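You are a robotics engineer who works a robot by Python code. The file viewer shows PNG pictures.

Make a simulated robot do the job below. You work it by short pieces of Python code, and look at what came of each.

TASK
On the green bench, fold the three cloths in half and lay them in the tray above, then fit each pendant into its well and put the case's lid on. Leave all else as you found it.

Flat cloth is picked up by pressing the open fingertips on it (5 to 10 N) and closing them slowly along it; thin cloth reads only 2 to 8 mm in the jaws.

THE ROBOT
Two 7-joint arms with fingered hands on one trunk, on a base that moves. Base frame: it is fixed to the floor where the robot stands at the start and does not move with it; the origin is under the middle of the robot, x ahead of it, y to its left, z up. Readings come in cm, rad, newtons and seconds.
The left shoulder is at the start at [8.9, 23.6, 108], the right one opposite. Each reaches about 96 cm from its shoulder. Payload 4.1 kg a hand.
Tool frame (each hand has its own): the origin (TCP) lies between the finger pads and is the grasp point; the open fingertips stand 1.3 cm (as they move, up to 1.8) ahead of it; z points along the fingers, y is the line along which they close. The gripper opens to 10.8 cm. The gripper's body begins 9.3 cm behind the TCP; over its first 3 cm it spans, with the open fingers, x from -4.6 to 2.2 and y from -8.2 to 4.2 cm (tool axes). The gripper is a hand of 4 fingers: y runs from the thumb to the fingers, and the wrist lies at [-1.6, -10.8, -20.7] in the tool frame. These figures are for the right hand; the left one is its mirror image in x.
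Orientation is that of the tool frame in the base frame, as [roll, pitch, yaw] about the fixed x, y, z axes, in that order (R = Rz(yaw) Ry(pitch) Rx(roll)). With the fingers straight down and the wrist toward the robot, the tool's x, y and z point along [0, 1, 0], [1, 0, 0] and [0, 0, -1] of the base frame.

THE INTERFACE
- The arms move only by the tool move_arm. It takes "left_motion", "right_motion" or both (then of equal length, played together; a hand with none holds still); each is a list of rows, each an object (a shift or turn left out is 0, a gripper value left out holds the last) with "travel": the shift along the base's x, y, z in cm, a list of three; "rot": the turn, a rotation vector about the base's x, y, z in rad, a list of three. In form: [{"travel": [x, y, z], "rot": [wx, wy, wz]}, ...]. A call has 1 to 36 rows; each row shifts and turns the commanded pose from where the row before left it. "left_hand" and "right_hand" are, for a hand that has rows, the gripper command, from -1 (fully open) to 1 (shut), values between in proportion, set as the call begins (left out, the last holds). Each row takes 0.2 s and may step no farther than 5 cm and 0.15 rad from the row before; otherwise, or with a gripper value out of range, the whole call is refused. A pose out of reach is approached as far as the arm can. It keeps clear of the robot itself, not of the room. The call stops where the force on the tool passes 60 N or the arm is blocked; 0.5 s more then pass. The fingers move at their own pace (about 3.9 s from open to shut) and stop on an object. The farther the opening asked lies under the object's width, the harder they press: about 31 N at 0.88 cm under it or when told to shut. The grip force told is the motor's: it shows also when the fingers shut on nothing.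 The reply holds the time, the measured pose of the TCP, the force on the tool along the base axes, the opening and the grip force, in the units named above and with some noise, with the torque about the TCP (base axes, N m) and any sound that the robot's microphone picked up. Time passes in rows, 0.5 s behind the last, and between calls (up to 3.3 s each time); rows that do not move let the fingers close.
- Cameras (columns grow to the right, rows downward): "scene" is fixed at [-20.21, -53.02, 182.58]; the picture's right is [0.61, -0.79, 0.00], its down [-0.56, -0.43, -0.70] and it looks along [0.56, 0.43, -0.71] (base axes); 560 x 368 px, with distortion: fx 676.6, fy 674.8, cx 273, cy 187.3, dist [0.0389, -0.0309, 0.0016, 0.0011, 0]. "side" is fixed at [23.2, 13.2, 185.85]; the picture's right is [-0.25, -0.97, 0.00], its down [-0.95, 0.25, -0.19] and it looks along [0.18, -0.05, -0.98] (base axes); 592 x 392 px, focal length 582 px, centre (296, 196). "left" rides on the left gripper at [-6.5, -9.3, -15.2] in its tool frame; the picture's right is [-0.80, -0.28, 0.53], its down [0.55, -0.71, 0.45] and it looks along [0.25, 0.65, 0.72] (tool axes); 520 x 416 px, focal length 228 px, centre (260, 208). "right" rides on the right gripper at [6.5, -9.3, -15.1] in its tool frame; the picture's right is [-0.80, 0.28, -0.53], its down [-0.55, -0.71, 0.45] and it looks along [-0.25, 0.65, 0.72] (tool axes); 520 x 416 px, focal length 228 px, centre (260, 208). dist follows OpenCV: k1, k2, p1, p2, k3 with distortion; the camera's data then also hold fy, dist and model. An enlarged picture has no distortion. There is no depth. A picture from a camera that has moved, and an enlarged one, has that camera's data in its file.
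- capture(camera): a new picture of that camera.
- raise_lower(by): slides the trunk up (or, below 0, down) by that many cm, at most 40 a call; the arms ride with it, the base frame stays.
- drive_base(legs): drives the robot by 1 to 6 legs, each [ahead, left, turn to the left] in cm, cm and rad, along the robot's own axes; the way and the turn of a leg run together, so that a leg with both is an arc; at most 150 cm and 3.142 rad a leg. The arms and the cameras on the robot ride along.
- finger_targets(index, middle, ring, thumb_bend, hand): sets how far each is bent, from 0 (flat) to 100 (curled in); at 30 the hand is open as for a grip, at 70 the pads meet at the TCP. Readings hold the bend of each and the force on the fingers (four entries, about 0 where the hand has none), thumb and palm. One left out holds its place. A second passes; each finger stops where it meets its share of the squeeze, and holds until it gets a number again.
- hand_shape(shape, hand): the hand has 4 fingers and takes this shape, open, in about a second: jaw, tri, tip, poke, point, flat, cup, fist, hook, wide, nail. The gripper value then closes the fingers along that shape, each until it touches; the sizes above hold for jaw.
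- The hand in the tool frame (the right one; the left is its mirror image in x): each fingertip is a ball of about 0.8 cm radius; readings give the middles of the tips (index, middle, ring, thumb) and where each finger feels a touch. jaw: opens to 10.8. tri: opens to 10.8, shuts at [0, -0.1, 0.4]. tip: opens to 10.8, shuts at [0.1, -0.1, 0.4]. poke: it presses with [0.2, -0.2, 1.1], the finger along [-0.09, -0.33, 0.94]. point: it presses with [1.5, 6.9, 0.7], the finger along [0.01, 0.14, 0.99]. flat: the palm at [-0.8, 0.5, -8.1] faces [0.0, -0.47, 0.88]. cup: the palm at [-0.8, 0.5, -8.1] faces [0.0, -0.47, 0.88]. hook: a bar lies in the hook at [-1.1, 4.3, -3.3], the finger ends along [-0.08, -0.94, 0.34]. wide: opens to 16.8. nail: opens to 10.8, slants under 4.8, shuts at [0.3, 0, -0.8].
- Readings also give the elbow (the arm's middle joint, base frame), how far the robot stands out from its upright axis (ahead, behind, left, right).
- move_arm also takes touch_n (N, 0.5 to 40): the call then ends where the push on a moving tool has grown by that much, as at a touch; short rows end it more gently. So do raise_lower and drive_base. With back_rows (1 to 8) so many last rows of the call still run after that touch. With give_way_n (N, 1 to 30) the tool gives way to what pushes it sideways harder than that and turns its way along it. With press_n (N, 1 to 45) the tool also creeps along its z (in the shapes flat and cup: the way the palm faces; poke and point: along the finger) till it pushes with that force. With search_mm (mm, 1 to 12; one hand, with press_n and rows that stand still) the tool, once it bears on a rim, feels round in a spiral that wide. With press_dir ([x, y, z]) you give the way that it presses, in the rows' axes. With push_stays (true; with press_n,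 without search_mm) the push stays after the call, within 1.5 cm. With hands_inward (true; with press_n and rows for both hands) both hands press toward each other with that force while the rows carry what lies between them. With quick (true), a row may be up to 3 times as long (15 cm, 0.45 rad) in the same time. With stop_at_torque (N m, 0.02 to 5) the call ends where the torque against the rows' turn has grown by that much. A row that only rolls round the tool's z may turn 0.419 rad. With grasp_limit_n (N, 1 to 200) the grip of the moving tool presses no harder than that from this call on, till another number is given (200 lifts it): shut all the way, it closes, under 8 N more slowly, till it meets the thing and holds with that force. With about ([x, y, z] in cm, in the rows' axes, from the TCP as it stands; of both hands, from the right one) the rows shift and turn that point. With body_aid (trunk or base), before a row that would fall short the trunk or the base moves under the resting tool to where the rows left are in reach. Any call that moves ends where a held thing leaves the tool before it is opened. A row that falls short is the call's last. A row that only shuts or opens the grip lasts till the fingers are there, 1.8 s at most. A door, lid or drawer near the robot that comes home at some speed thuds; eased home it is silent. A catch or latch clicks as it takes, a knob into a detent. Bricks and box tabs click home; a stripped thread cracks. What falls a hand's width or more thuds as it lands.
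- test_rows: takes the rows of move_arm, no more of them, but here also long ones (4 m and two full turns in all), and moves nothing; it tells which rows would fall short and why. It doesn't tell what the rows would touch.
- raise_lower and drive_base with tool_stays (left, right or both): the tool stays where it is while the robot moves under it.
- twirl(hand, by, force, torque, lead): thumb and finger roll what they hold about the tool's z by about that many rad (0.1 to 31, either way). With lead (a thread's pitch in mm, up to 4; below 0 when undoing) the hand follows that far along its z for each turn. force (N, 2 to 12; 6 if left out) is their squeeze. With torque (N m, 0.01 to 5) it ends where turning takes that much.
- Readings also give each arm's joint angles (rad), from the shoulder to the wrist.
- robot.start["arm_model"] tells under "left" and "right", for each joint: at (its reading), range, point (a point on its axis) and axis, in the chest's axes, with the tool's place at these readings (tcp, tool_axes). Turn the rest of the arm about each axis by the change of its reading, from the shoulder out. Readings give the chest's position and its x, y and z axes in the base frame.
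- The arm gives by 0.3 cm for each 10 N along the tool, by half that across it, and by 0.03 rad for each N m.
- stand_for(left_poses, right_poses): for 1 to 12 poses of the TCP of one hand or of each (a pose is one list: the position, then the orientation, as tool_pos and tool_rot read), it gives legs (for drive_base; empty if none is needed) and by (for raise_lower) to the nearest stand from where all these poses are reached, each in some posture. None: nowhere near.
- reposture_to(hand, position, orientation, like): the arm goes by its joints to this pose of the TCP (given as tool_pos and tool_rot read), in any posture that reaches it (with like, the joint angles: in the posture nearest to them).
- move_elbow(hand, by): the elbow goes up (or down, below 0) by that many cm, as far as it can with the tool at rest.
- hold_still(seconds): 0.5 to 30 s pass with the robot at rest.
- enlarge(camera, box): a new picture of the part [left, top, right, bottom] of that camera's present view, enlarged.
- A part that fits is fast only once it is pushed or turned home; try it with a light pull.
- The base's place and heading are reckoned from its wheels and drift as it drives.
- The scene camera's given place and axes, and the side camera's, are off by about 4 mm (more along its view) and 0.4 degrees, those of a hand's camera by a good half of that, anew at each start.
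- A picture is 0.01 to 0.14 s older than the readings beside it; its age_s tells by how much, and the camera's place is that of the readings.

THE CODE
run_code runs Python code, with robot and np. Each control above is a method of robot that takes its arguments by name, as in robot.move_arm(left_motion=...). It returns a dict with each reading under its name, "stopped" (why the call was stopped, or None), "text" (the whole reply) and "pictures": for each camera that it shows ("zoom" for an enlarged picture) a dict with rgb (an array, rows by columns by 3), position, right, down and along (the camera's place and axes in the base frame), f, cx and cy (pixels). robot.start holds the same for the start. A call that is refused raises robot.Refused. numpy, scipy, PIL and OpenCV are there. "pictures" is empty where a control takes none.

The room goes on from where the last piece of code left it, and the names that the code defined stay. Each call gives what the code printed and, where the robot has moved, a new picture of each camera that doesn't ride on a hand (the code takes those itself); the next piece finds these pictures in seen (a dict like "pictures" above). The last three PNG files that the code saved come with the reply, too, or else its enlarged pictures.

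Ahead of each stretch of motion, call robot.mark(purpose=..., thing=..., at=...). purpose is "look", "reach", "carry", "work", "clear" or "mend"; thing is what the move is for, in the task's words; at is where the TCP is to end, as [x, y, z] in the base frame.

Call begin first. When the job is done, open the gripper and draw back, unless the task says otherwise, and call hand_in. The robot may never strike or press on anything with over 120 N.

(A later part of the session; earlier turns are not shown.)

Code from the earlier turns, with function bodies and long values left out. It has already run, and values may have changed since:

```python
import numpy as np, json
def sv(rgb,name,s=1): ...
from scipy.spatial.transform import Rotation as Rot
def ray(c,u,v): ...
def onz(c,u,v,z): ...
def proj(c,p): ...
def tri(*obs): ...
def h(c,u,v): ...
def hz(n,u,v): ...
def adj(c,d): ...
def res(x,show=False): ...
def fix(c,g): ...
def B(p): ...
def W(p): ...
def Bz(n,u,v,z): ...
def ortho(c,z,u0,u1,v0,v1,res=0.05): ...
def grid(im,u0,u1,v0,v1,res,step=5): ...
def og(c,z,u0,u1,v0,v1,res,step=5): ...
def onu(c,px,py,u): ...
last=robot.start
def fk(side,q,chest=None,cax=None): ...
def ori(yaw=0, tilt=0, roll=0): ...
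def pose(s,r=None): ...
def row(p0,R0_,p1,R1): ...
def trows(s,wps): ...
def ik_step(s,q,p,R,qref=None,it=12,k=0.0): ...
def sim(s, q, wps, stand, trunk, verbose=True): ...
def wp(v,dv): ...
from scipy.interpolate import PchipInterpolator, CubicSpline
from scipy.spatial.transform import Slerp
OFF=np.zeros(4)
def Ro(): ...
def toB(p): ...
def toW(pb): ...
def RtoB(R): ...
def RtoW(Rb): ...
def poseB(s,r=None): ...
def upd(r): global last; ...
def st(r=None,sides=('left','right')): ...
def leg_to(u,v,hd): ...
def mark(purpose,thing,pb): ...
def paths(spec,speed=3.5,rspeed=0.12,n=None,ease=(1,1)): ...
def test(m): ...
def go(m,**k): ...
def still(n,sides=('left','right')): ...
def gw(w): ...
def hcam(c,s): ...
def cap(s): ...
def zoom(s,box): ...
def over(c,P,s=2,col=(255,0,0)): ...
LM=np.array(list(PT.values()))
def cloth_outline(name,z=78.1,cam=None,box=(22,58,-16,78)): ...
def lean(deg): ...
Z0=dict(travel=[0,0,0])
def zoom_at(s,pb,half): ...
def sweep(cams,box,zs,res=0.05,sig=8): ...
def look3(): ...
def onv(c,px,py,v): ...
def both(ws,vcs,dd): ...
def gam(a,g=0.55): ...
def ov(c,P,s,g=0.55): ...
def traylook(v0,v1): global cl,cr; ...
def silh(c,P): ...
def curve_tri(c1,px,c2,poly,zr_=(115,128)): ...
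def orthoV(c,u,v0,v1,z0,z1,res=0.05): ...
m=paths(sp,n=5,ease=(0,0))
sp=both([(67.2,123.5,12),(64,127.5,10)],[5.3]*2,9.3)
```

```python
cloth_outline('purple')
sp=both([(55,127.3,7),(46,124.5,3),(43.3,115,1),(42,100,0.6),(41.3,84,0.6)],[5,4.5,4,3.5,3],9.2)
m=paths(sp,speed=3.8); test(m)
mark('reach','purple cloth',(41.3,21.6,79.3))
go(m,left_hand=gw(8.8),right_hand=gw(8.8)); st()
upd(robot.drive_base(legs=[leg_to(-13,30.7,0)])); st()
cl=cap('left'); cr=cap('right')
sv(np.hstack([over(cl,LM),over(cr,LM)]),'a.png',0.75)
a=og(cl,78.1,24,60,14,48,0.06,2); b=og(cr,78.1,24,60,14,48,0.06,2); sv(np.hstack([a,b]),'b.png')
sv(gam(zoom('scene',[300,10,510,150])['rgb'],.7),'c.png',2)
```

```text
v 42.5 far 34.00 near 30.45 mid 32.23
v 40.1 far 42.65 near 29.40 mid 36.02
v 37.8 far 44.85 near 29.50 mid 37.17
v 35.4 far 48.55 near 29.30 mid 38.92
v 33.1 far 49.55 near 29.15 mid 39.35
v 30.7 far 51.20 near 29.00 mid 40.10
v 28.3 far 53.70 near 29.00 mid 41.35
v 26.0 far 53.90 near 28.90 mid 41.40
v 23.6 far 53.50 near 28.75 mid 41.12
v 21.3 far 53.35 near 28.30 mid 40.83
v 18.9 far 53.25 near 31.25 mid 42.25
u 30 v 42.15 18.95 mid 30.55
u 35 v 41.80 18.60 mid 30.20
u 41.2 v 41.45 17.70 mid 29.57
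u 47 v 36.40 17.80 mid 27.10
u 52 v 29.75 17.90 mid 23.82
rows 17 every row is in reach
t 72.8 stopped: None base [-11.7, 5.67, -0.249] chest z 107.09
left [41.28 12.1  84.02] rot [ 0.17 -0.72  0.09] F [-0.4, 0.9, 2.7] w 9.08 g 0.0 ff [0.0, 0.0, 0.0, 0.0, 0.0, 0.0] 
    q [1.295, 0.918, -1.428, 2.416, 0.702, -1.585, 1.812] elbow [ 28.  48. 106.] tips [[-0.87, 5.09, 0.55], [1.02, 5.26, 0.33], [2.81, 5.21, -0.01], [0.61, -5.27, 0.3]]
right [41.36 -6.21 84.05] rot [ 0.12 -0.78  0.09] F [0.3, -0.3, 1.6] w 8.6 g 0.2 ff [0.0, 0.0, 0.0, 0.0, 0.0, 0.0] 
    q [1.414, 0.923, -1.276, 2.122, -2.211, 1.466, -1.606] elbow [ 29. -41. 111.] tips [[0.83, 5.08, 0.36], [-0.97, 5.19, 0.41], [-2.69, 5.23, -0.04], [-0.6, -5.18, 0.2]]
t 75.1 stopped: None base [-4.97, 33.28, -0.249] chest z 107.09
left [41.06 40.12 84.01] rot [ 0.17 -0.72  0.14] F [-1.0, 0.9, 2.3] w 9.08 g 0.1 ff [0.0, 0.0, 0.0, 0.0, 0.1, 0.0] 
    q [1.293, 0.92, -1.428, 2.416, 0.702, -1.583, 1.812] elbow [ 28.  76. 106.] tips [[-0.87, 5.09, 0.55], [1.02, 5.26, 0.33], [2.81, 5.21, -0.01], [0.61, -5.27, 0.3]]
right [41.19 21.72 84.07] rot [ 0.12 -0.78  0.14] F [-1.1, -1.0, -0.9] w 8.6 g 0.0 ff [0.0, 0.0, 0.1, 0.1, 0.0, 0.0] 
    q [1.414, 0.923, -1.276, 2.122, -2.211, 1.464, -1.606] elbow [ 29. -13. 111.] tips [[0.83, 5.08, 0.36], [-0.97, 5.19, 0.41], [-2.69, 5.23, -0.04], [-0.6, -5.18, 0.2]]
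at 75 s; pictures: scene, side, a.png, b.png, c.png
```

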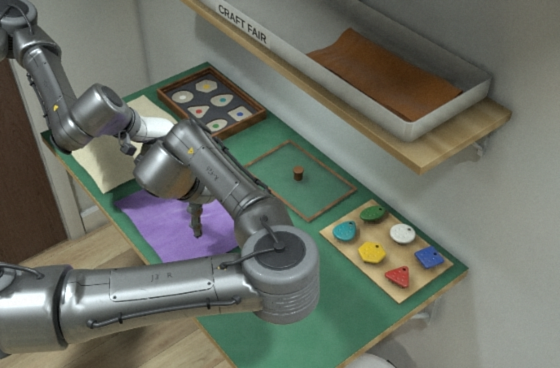

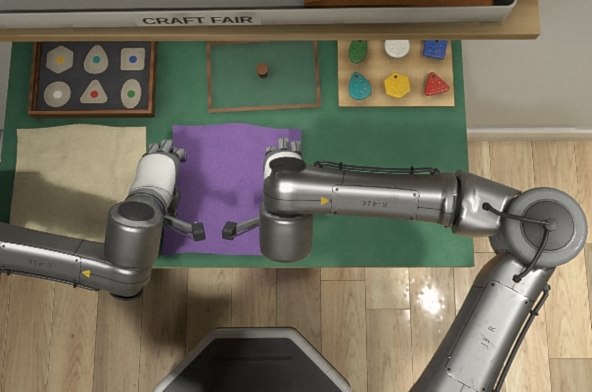

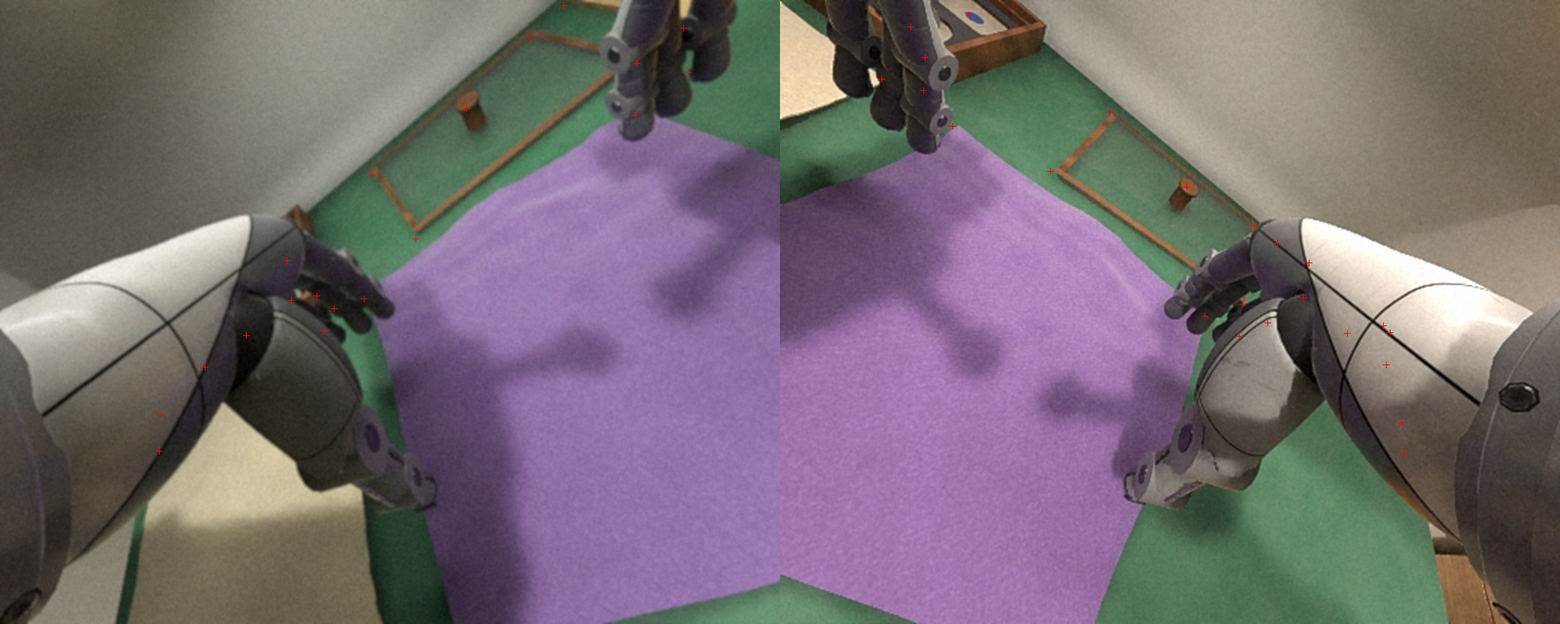

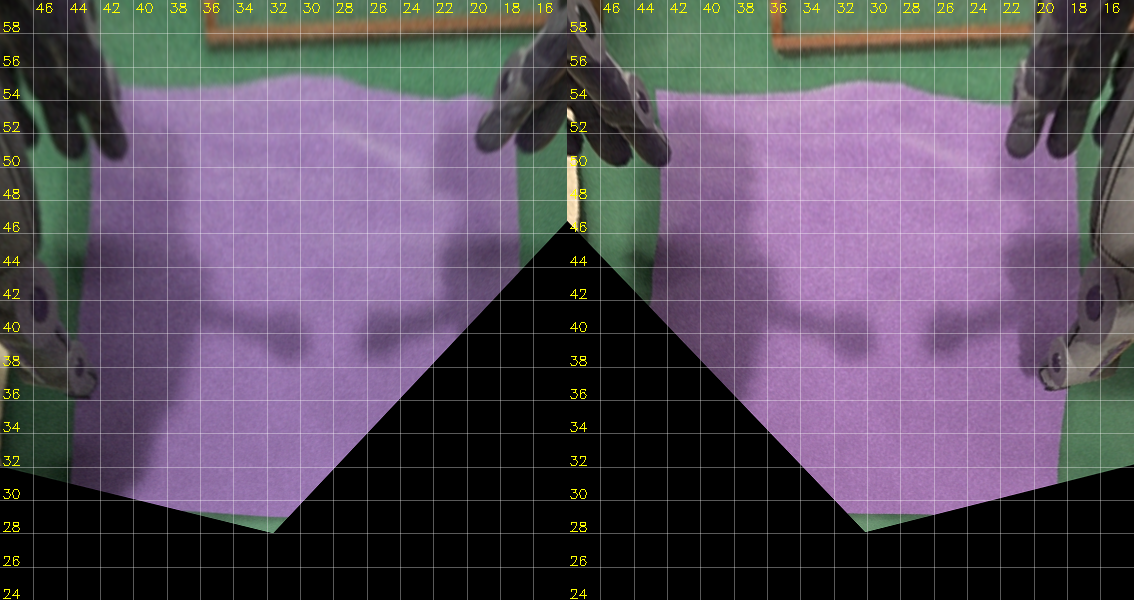

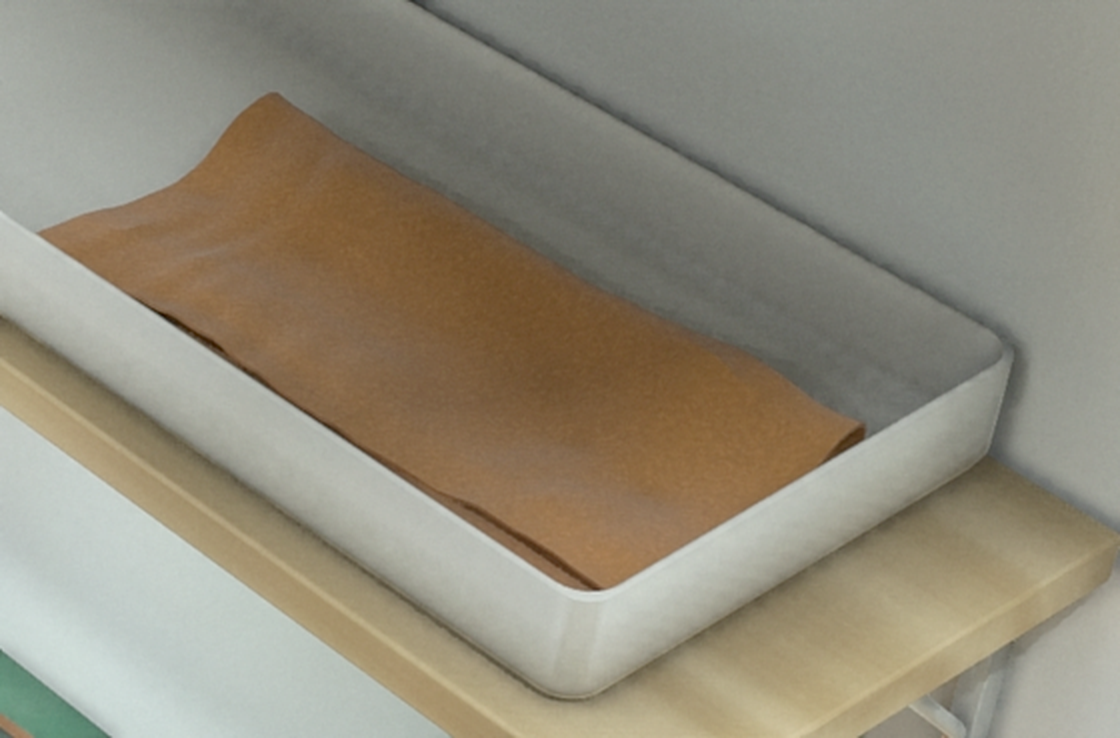

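```python
OFF[:2]=(-0.15,0.3)
O=ori(2.3,0.6)
m=paths(dict(left=[((41.7,39.65,79.55),O)],right=[((40.85,21.45,79.55),O)]),n=4)
go(m)
mark('work','purple cloth',(40.85,21.45,79.2))
go(still(4),press_n=9,push_stays=True); st()
for s in('left','right'): print(s,B(last[s+'_wrist_force']),B(last[s+'_wrist_torque'])*100)
go(still(20),left_hand=1,right_hand=1,press_n=9,grasp_limit_n=7.5); st()
def look3(v0,box):
    zt=zoom('side',box); sv(og(zt,78.1,24,58,v0-17,v0+17,0.04,2),'a.png')
    sv(np.hstack([zoom('left',[190,160,370,340])['rgb'],zoom('right',[150,160,330,340])['rgb']]),'b.png',1.5)
    sv(np.hstack([zoom('left',[380,20,520,160])['rgb'],zoom('right',[0,20,140,160])['rgb']]),'c.png',1.5)
look3(30.5,[140,105,330,275])
```

```text
t 77.6 stopped: None base [-4.97, 33.28, -0.249] chest z 107.1
left [41.73 39.59 79.27] rot [ 0.02 -0.78  2.26] F [-1.4, -1.3, 7.3] w 8.48 g 3.2 ff [0.1, 0.1, 0.0, 0.0, 0.0, 0.1] 
    q [1.213, 0.852, -1.48, 2.332, 0.583, -1.574, 1.84] elbow [ 28.  75. 102.] tips [[-0.91, 4.74, 0.5], [1.02, 5.09, 0.43], [2.72, 4.63, 0.05], [0.55, -4.9, 0.29]]
right [40.87 21.38 79.22] rot [ 0.02 -0.89  2.49] F [-1.5, 1.8, 6.9] w 8.59 g 0.0 ff [0.0, 0.0, 0.0, 0.0, 0.0, 0.0] 
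    q [1.335, 0.916, -1.328, 2.119, -2.321, 1.395, -1.616] elbow [ 28. -13. 108.] tips [[0.83, 5.08, 0.36], [-0.88, 5.11, 0.41], [-2.69, 5.23, -0.04], [-0.6, -5.18, 0.2]]
left [-1.04 -1.6   7.3 ] [ 34.96 -15.93  21.  ]
right [-1.89  1.38  6.9 ] [-41.19 -16.59 -18.  ]
t 84.5 stopped: None base [-4.97, 33.27, -0.249] chest z 107.09
left [41.85 39.5  79.26] rot [ 0.02 -1.18  2.15] F [4.8, -2.4, 5.7] w 1.16 g 7.4 ff [0.1, 0.0, 0.0, 0.1, 0.0, 0.1] 
    q [1.21, 0.85, -1.48, 2.33, 0.574, -1.576, 1.838] elbow [ 28.  75. 102.] tips [[-0.73, 0.91, 0.32], [1.02, 1.32, 0.41], [2.72, 0.78, -0.02], [-0.25, -0.6, 0.12]]
right [40.79 21.35 79.23] rot [ 0.01 -0.49  2.49] F [-3.4, -1.1, 11.5] w 1.62 g 6.8 ff [0.1, 0.0, 0.0, 0.0, 0.1, 0.0] 
    q [1.335, 0.916, -1.328, 2.115, -2.313, 1.395, -1.62] elbow [ 28. -13. 108.] tips [[0.78, -0.03, 0.33], [-1.01, 2.24, 0.43], [-2.71, 0.89, -0.01], [0.03, -1.62, 0.18]]
at 85 s; pictures: scene, side, a.png, b.png, c.png
```

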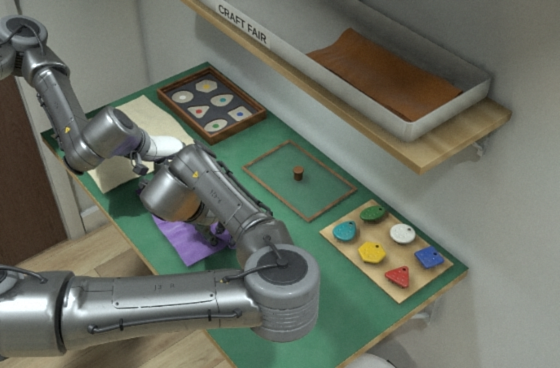

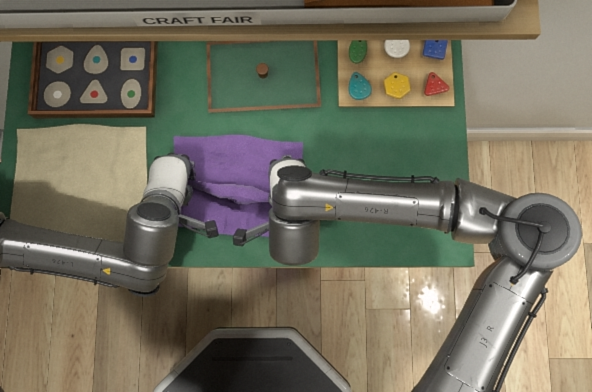

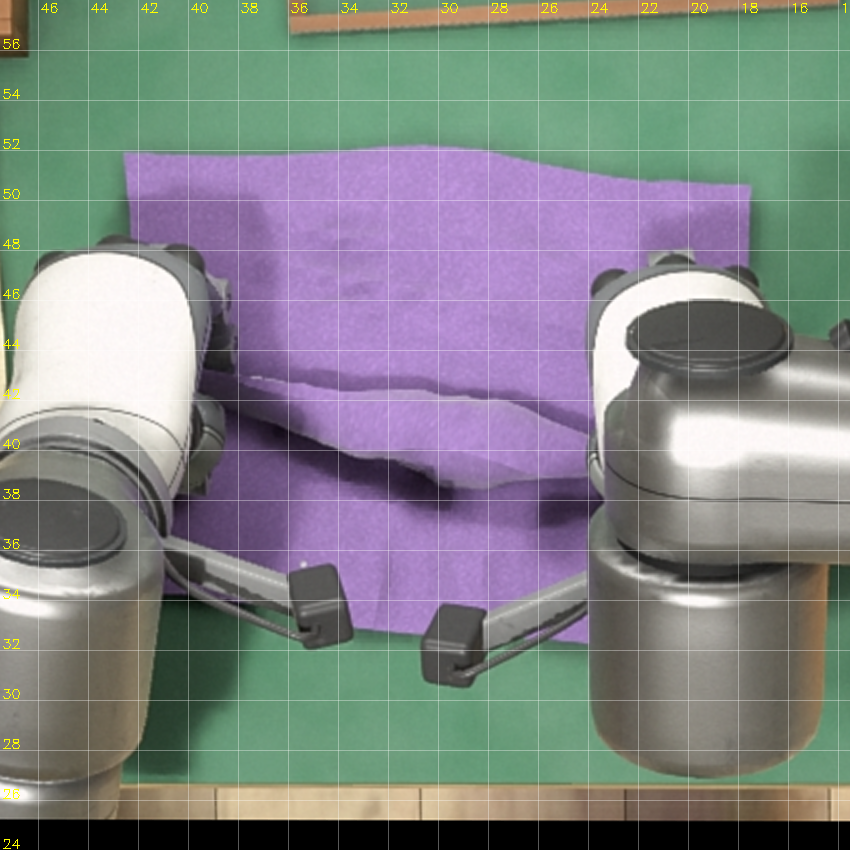

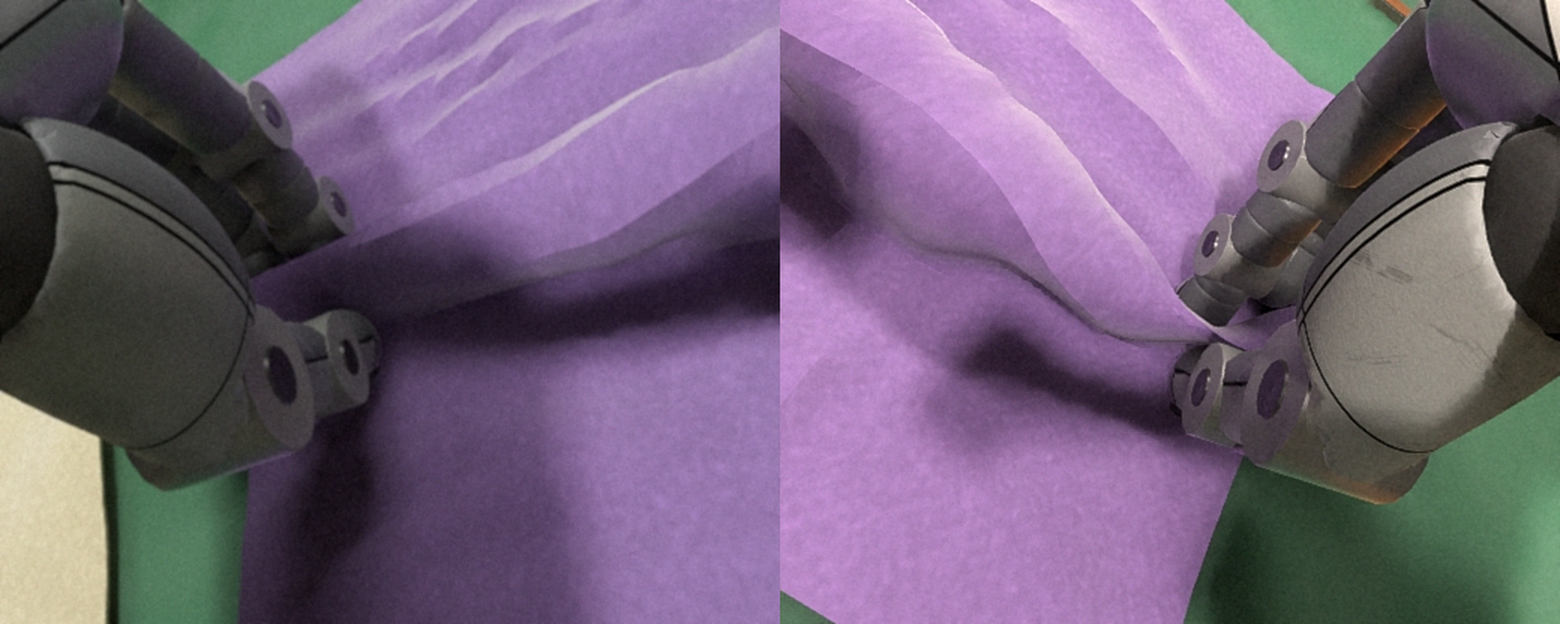

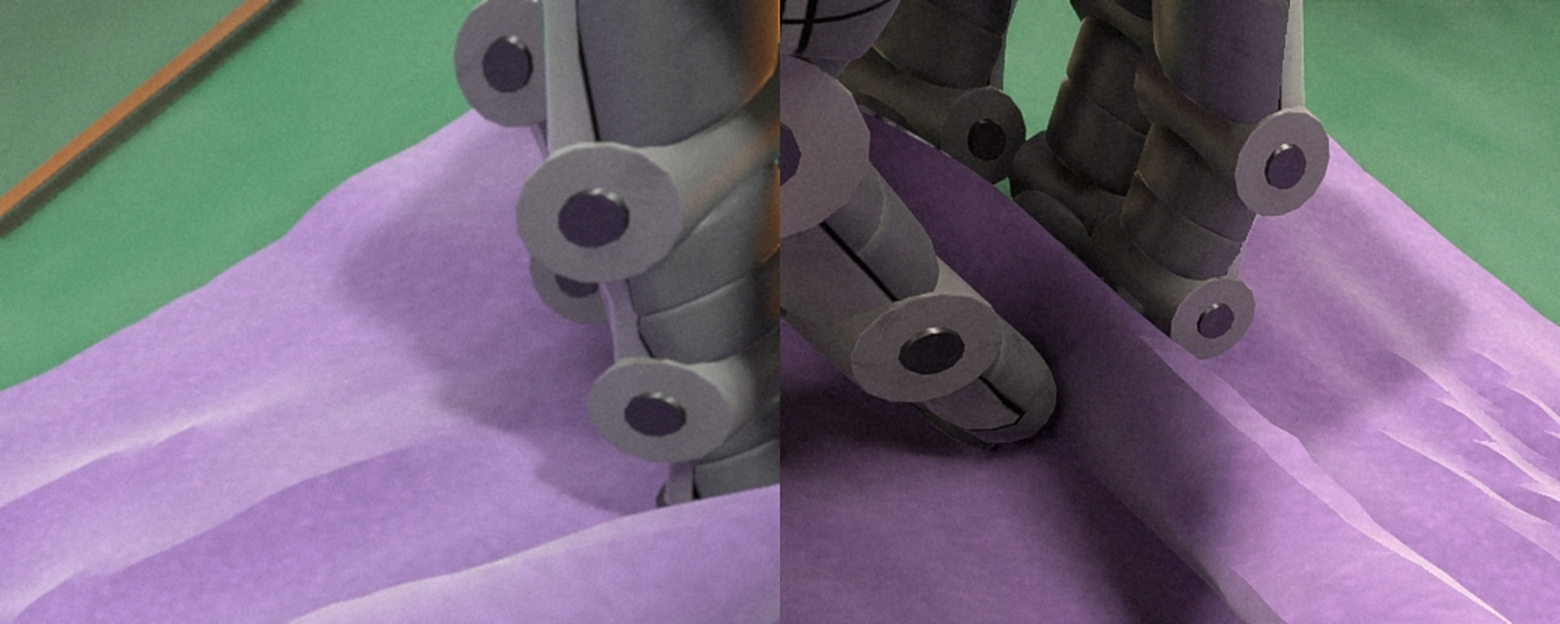

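```python
mark('work','purple cloth',(42,21.4,93))
sp=dict(left=[((41.9,39.7,84),ori(1.5,1)),((42,39.85,93),ori(0,1))],right=[((41.4,21.4,84),ori(1.5,1)),((42.8,21.35,93),ori(0,1))])
go(paths(sp,speed=1.6)); st()
cl=cap('left'); cr=cap('right'); sv(np.hstack([cl['rgb'],cr['rgb']]),'b.png',1.5)
zs_=zoom('scene',[130,130,290,260]); sv(zs_['rgb'],'c.png',2)
```

```text
t 88.0 stopped: None base [-4.97, 33.28, -0.249] chest z 107.07
left [41.83 39.9  92.7 ] rot [ 0.   -0.21  0.14] F [1.9, -0.2, 0.3] w 0.24 g 7.8 ff [0.1, 0.0, 0.0, 0.0, 0.1, 0.0] 
    q [1.424, 0.955, -1.255, 2.41, 0.967, -1.63, 1.747] elbow [ 28.  76. 112.] tips [[-0.78, 0.83, 0.44], [1.0, 0.67, 0.39], [2.71, 0.23, 0.0], [-0.17, -0.74, 0.23]]
right [42.84 21.34 92.51] rot [-0.11 -1.18 -0.03] F [-0.9, 1.3, -1.3] w 0.53 g 7.6 ff [0.0, 0.0, 0.0, 0.0, 0.0, 0.1] 
    q [1.536, 0.988, -1.196, 2.058, -2.035, 1.487, -1.724] elbow [ 27. -13. 116.] tips [[0.9, -0.07, 0.36], [-0.94, 1.45, 0.35], [-2.73, 0.17, 0.09], [0.03, -1.31, 0.33]]
at 89 s; pictures: scene, side, b.png, c.png
```

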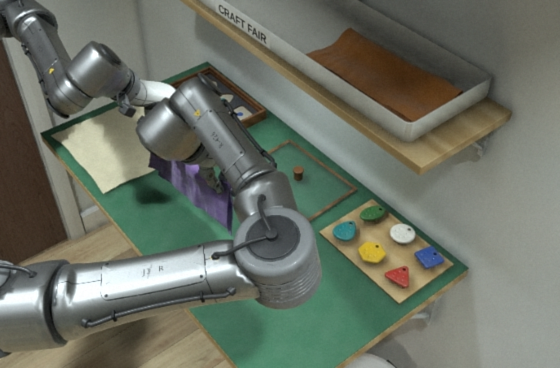

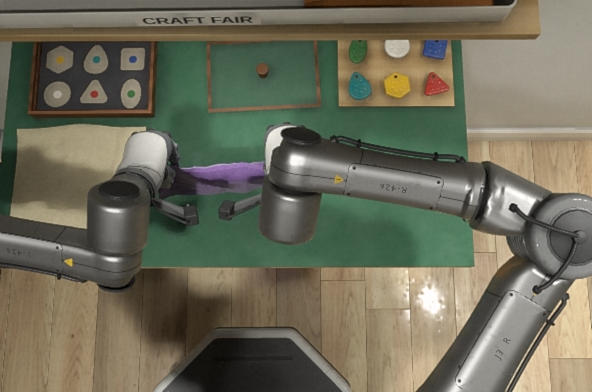

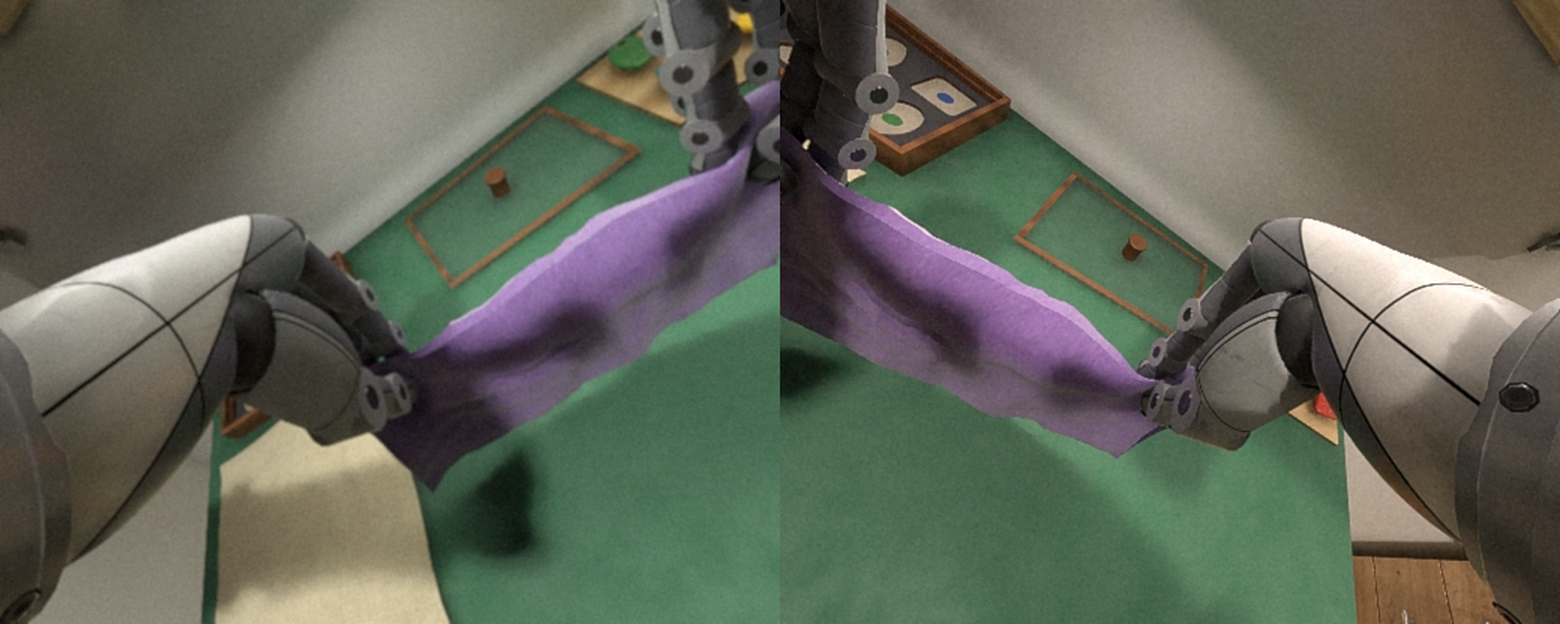

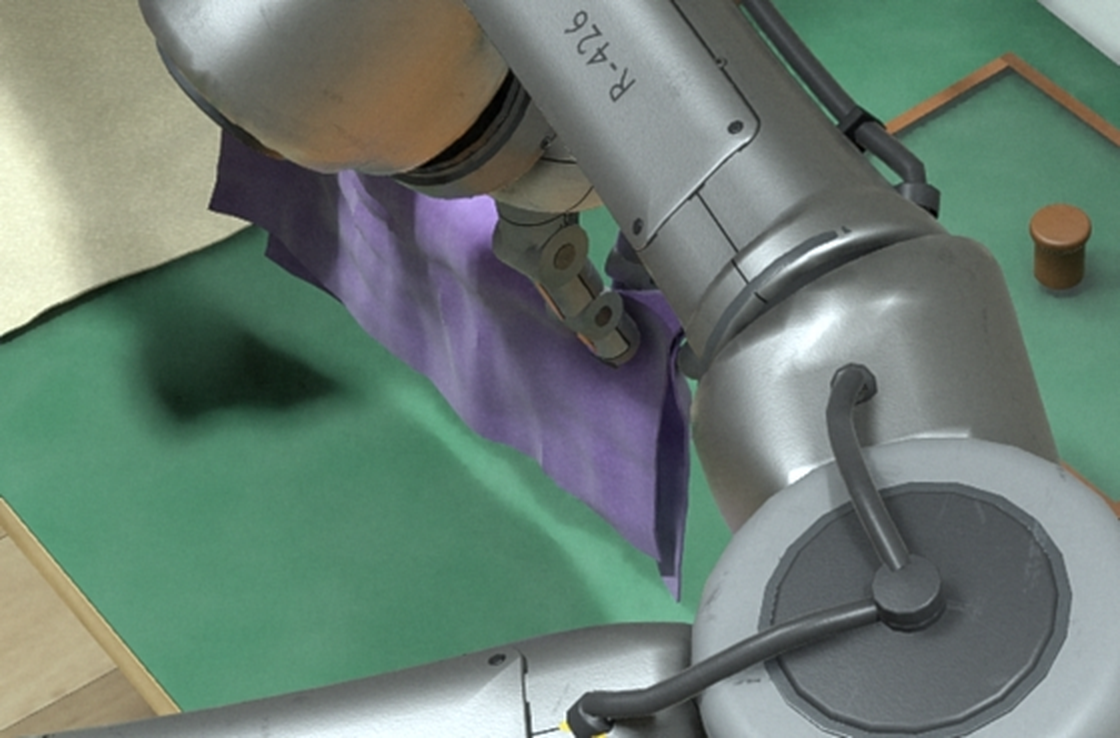

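```python
p,e=tri((zs_,657/2,565/2),(cr,(1118-780)/1.5,457/1.5)); print('near right',B(p),e)
p,e=tri((zs_,210/2,209/2),(cl,433/1.5,490/1.5)); print('near left',B(p),e)
for v in(18,18.4,18.8): print('far right',onv(zs_,679/2,602/2,v))
for v in(42.2,42.6,43): print('far left',onv(zs_,265/2,255/2,v))
sv(gam(zoom('scene',[140,140,250,240])['rgb'],.6),'c.png',2)
```

```text
near right [41.21 18.9  83.01] [0.12 0.12]
near left [38.3  43.82 83.23] [0.15 0.15]
far right [41.31 18.   81.7 ]
far right [41.57 18.4  81.16]
far right [41.82 18.8  80.61]
far left [39.31 42.2  81.38]
far left [39.49 42.6  80.97]
far left [39.68 43.   80.55]
at 89 s; pictures: c.png
```

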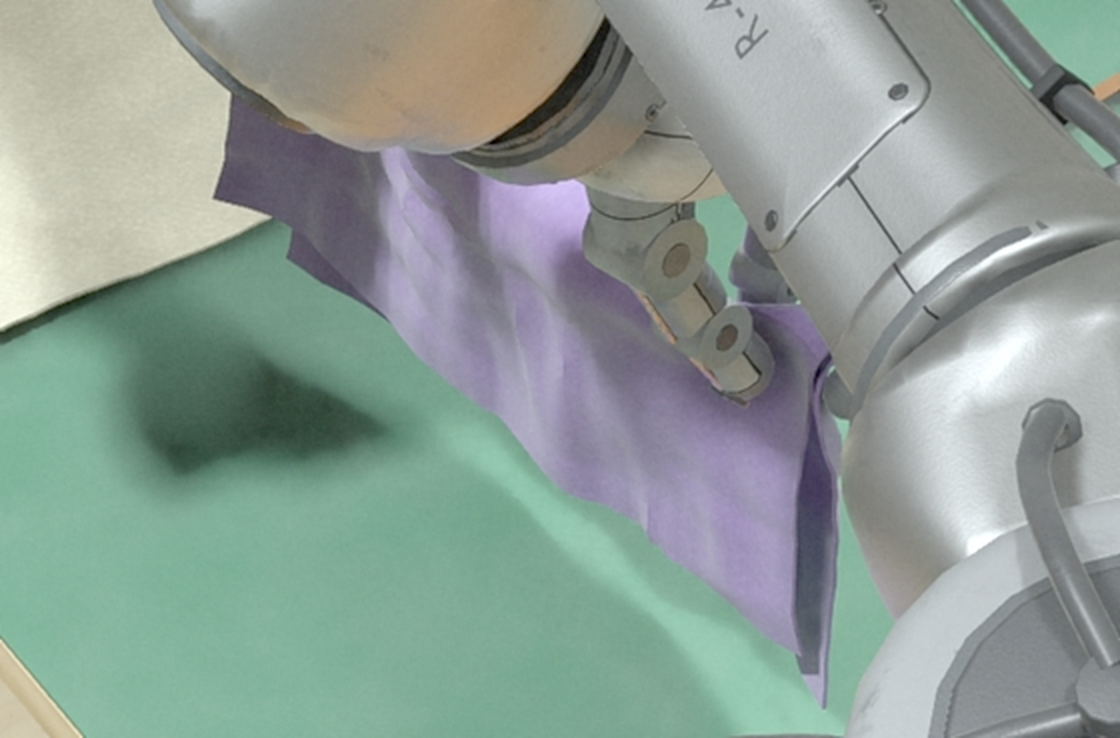

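```python
def paths(spec,speed=3.5,rspeed=0.12,n=None,ease=(1,1)):
    cur={s:[poseB(s)]+[(np.array(p,float),R) for p,R in w] for s,w in spec.items()}
    m=len(next(iter(cur.values()))); seg=[]; sp_=np.broadcast_to(speed,m-1)
    for i in range(1,m):
        seg.append(max(max(np.linalg.norm(w[i][0]-w[i-1][0])/sp_[i-1],Rot.from_matrix(w[i][1]@w[i-1][1].T).magnitude()/rspeed,1e-3) for w in cur.values()))
    T_=np.r_[0,np.cumsum(seg)]
    N=n or int(np.ceil(T_[-1]+0.5*sum(ease)))
    while True:
        w=np.ones(N)
        if N>2:
            if ease[0]: w[0]=0.5
            if ease[1]: w[-1]=0.5
        ts=np.r_[0,np.cumsum(w)]/w.sum()*T_[-1]; ts[-1]=T_[-1]; out={}; ok=True
        for s,wp_ in cur.items():
            P=PchipInterpolator(T_,np.array([a for a,_ in wp_]))(ts)
            Rr=Slerp(T_,Rot.from_matrix([b for _,b in wp_]))(ts).as_matrix()
            out[s]=[row(toW(P[i]),RtoW(Rr[i]),toW(P[i+1]),RtoW(Rr[i+1])) for i in range(N)]
            ok&=all(np.linalg.norm(r['travel'])<4.95 and np.linalg.norm(r['rot'])<0.148 for r in out[s])
        if ok: return {s+'_motion':o for s,o in out.items()}
        N+=1
def both2(ws,vl,vr,du=0):
    return dict(left=[((u,vl,z),ori(0,t)) for u,z,t in ws],right=[((u+du,vr,z),ori(0,t)) for u,z,t in ws])
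sp=both2([(43.5,110,1),(46.5,124,4),(51.5,128.8,8),(57.5,128.1,10),(62,125.4,12),(64.4,122.7,12),(65.8,120.7,12)],40.0,21.5,0.6)
m=paths(sp,speed=[3,2.8,2.2,1.6,1.5,1.3,1.1]); test(m)
mark('carry','purple cloth',(66.4,21.5,120.7))
go(m); st()
traylook(14,48); sv(gam(zoom('scene',[230,0,400,110])['rgb'],.6),'c.png',2)
```

```text
rows 28 every row is in reach
t 95.9 stopped: None base [-4.97, 33.28, -0.249] chest z 107.11
left [ 65.76  40.05 120.57] rot [  0.15 -12.18   0.3 ] F [-1.3, -0.2, 0.3] w 0.0 g 7.4 ff [0.1, 0.0, 0.1, 0.1, 0.0, 0.0] 
    q [1.826, 0.759, -1.138, 1.407, 1.133, -1.449, 1.047] elbow [ 30.  65. 124.] tips [[-0.79, 0.69, 0.53], [0.99, 0.59, 0.4], [2.74, 0.09, 0.05], [-0.11, -0.67, 0.28]]
right [ 66.39  21.59 120.64] rot [  0.24 -11.89   0.06] F [-0.9, 0.9, 0.5] w 0.53 g 7.4 ff [0.1, 0.1, 0.1, 0.0, 0.0, 0.0] 
    q [1.888, 0.752, -1.098, 0.965, -1.911, 1.363, -2.515] elbow [ 29.  -2. 126.] tips [[0.97, 0.07, 0.26], [-0.94, 1.45, 0.35], [-2.73, 0.17, 0.09], [0.03, -1.31, 0.33]]
at 96 s; pictures: scene, side, a.png, b.png, c.png
```

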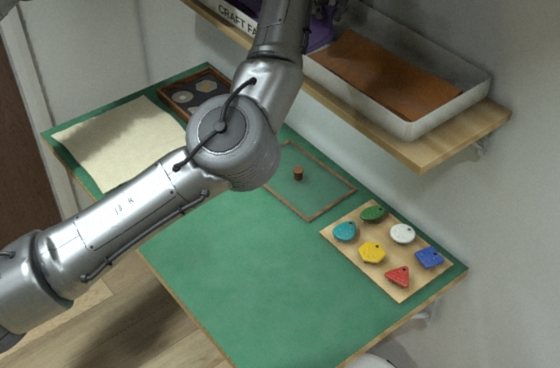

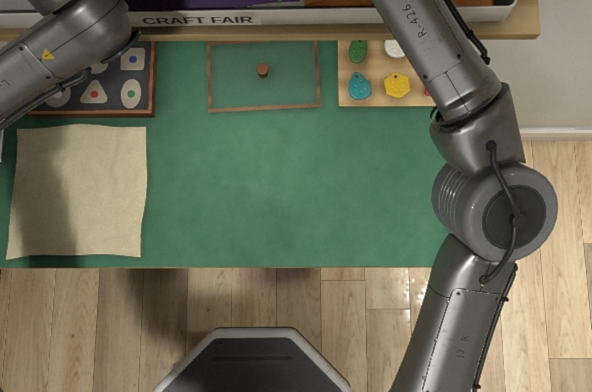

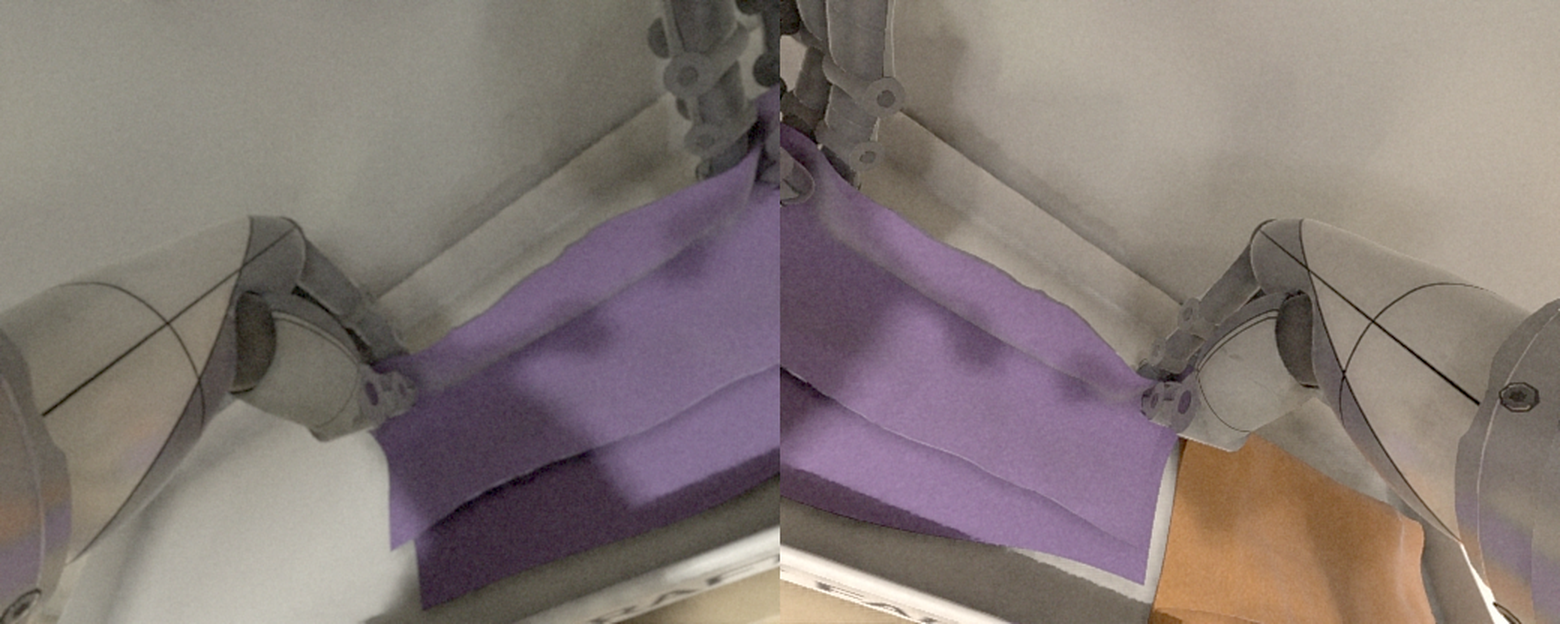

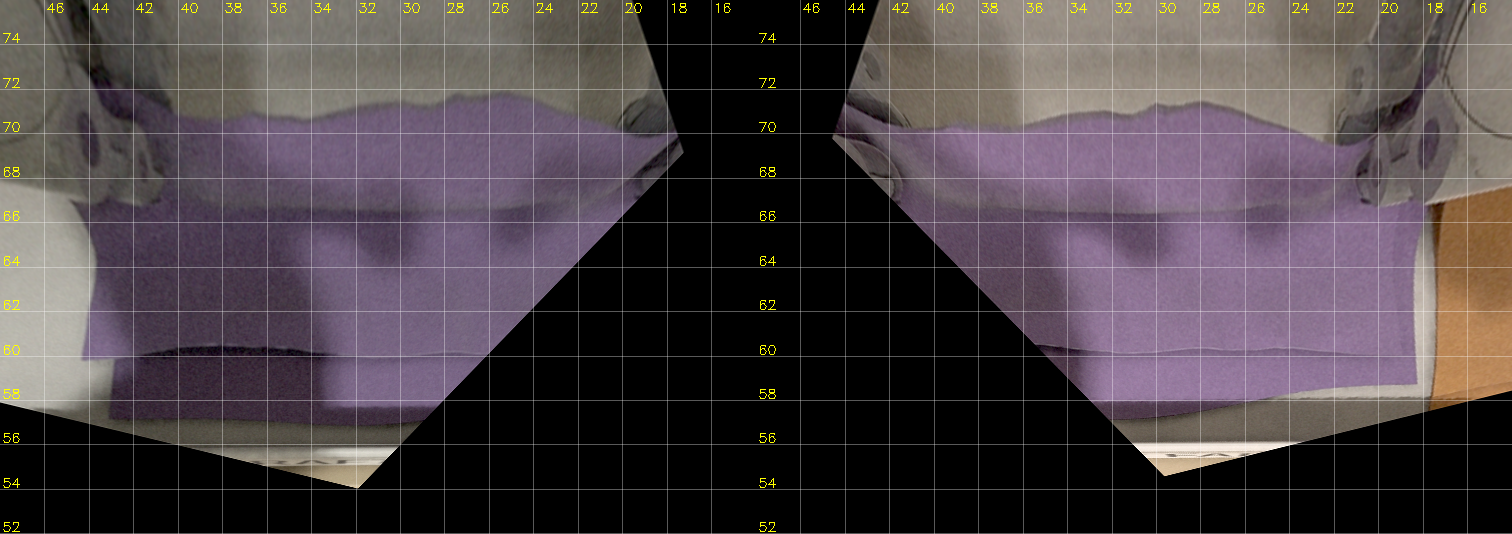

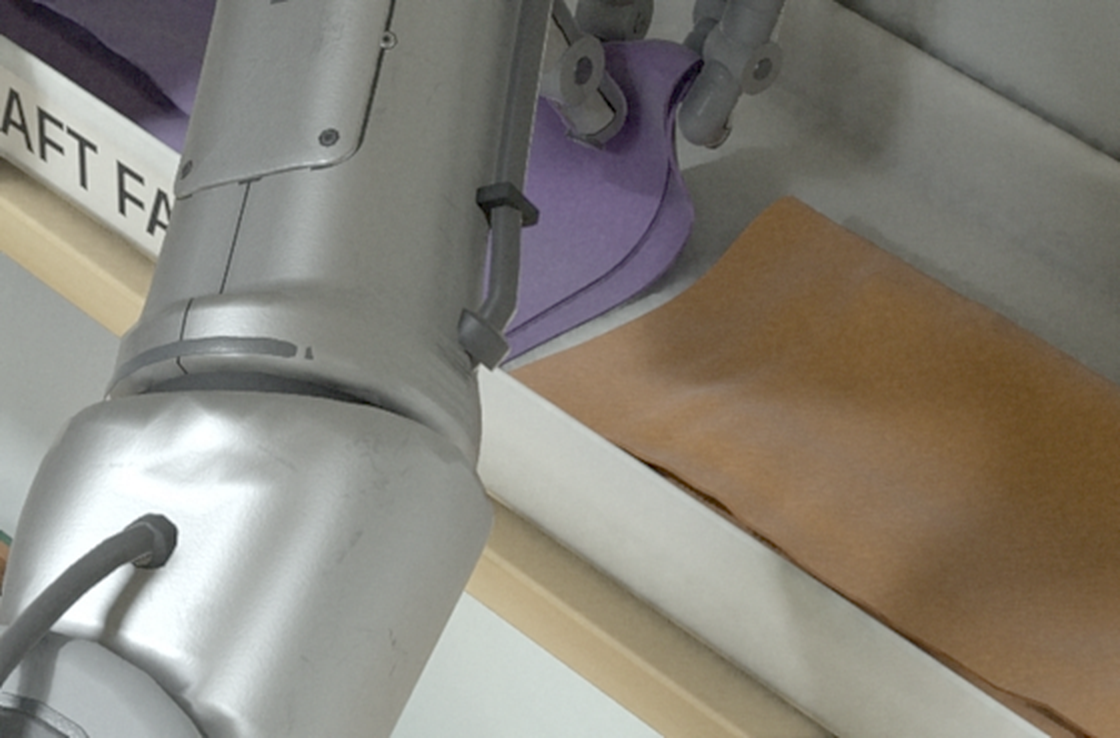

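```python
mark('mend','purple cloth',(65.2,21.5,120.5))
sp=both2([(62.4,123.5,12),(60.0,126.6,11),(58.6,127.4,10)],39.9,21.5,1.3)
go(paths(sp,speed=1.3)); st()
zs_=zoom('scene',[215,0,355,90]); zl=zoom('left',[240,190,520,400]); zr=zoom('right',[0,180,290,400])
TP=[(55.7,v,119.8) for v in range(18,46,2)]
sv(ov(zl,TP,2),'a.png'); sv(ov(zr,TP,2),'b.png'); sv(ov(zs_,TP,2),'c.png')
```

```text
t 98.2 stopped: None base [-4.97, 33.28, -0.249] chest z 107.09
left [ 58.63  39.97 127.46] rot [ -0.01 -10.18  -0.14] F [0.2, 1.5, 1.3] w 0.0 g 7.3 ff [0.1, 0.0, 0.0, 0.0, 0.0, 0.0] 
    q [1.939, 0.82, -1.073, 1.499, 1.267, -1.611, 1.068] elbow [ 28.  66. 128.] tips [[-0.79, 0.69, 0.53], [0.99, 0.59, 0.4], [2.74, 0.09, 0.05], [-0.11, -0.67, 0.28]]
right [ 59.88  21.43 127.45] rot [-0.28 -9.89  0.05] F [0.5, -0.6, 0.6] w 0.53 g 8.0 ff [0.1, 0.0, 0.0, 0.1, 0.1, 0.0] 
    q [2.0, 0.808, -1.077, 1.028, -1.841, 1.529, -2.503] elbow [ 27.  -3. 130.] tips [[0.97, 0.07, 0.26], [-0.94, 1.45, 0.35], [-2.73, 0.17, 0.09], [0.03, -1.31, 0.33]]
at 99 s; pictures: scene, side, a.png, b.png, c.png
```

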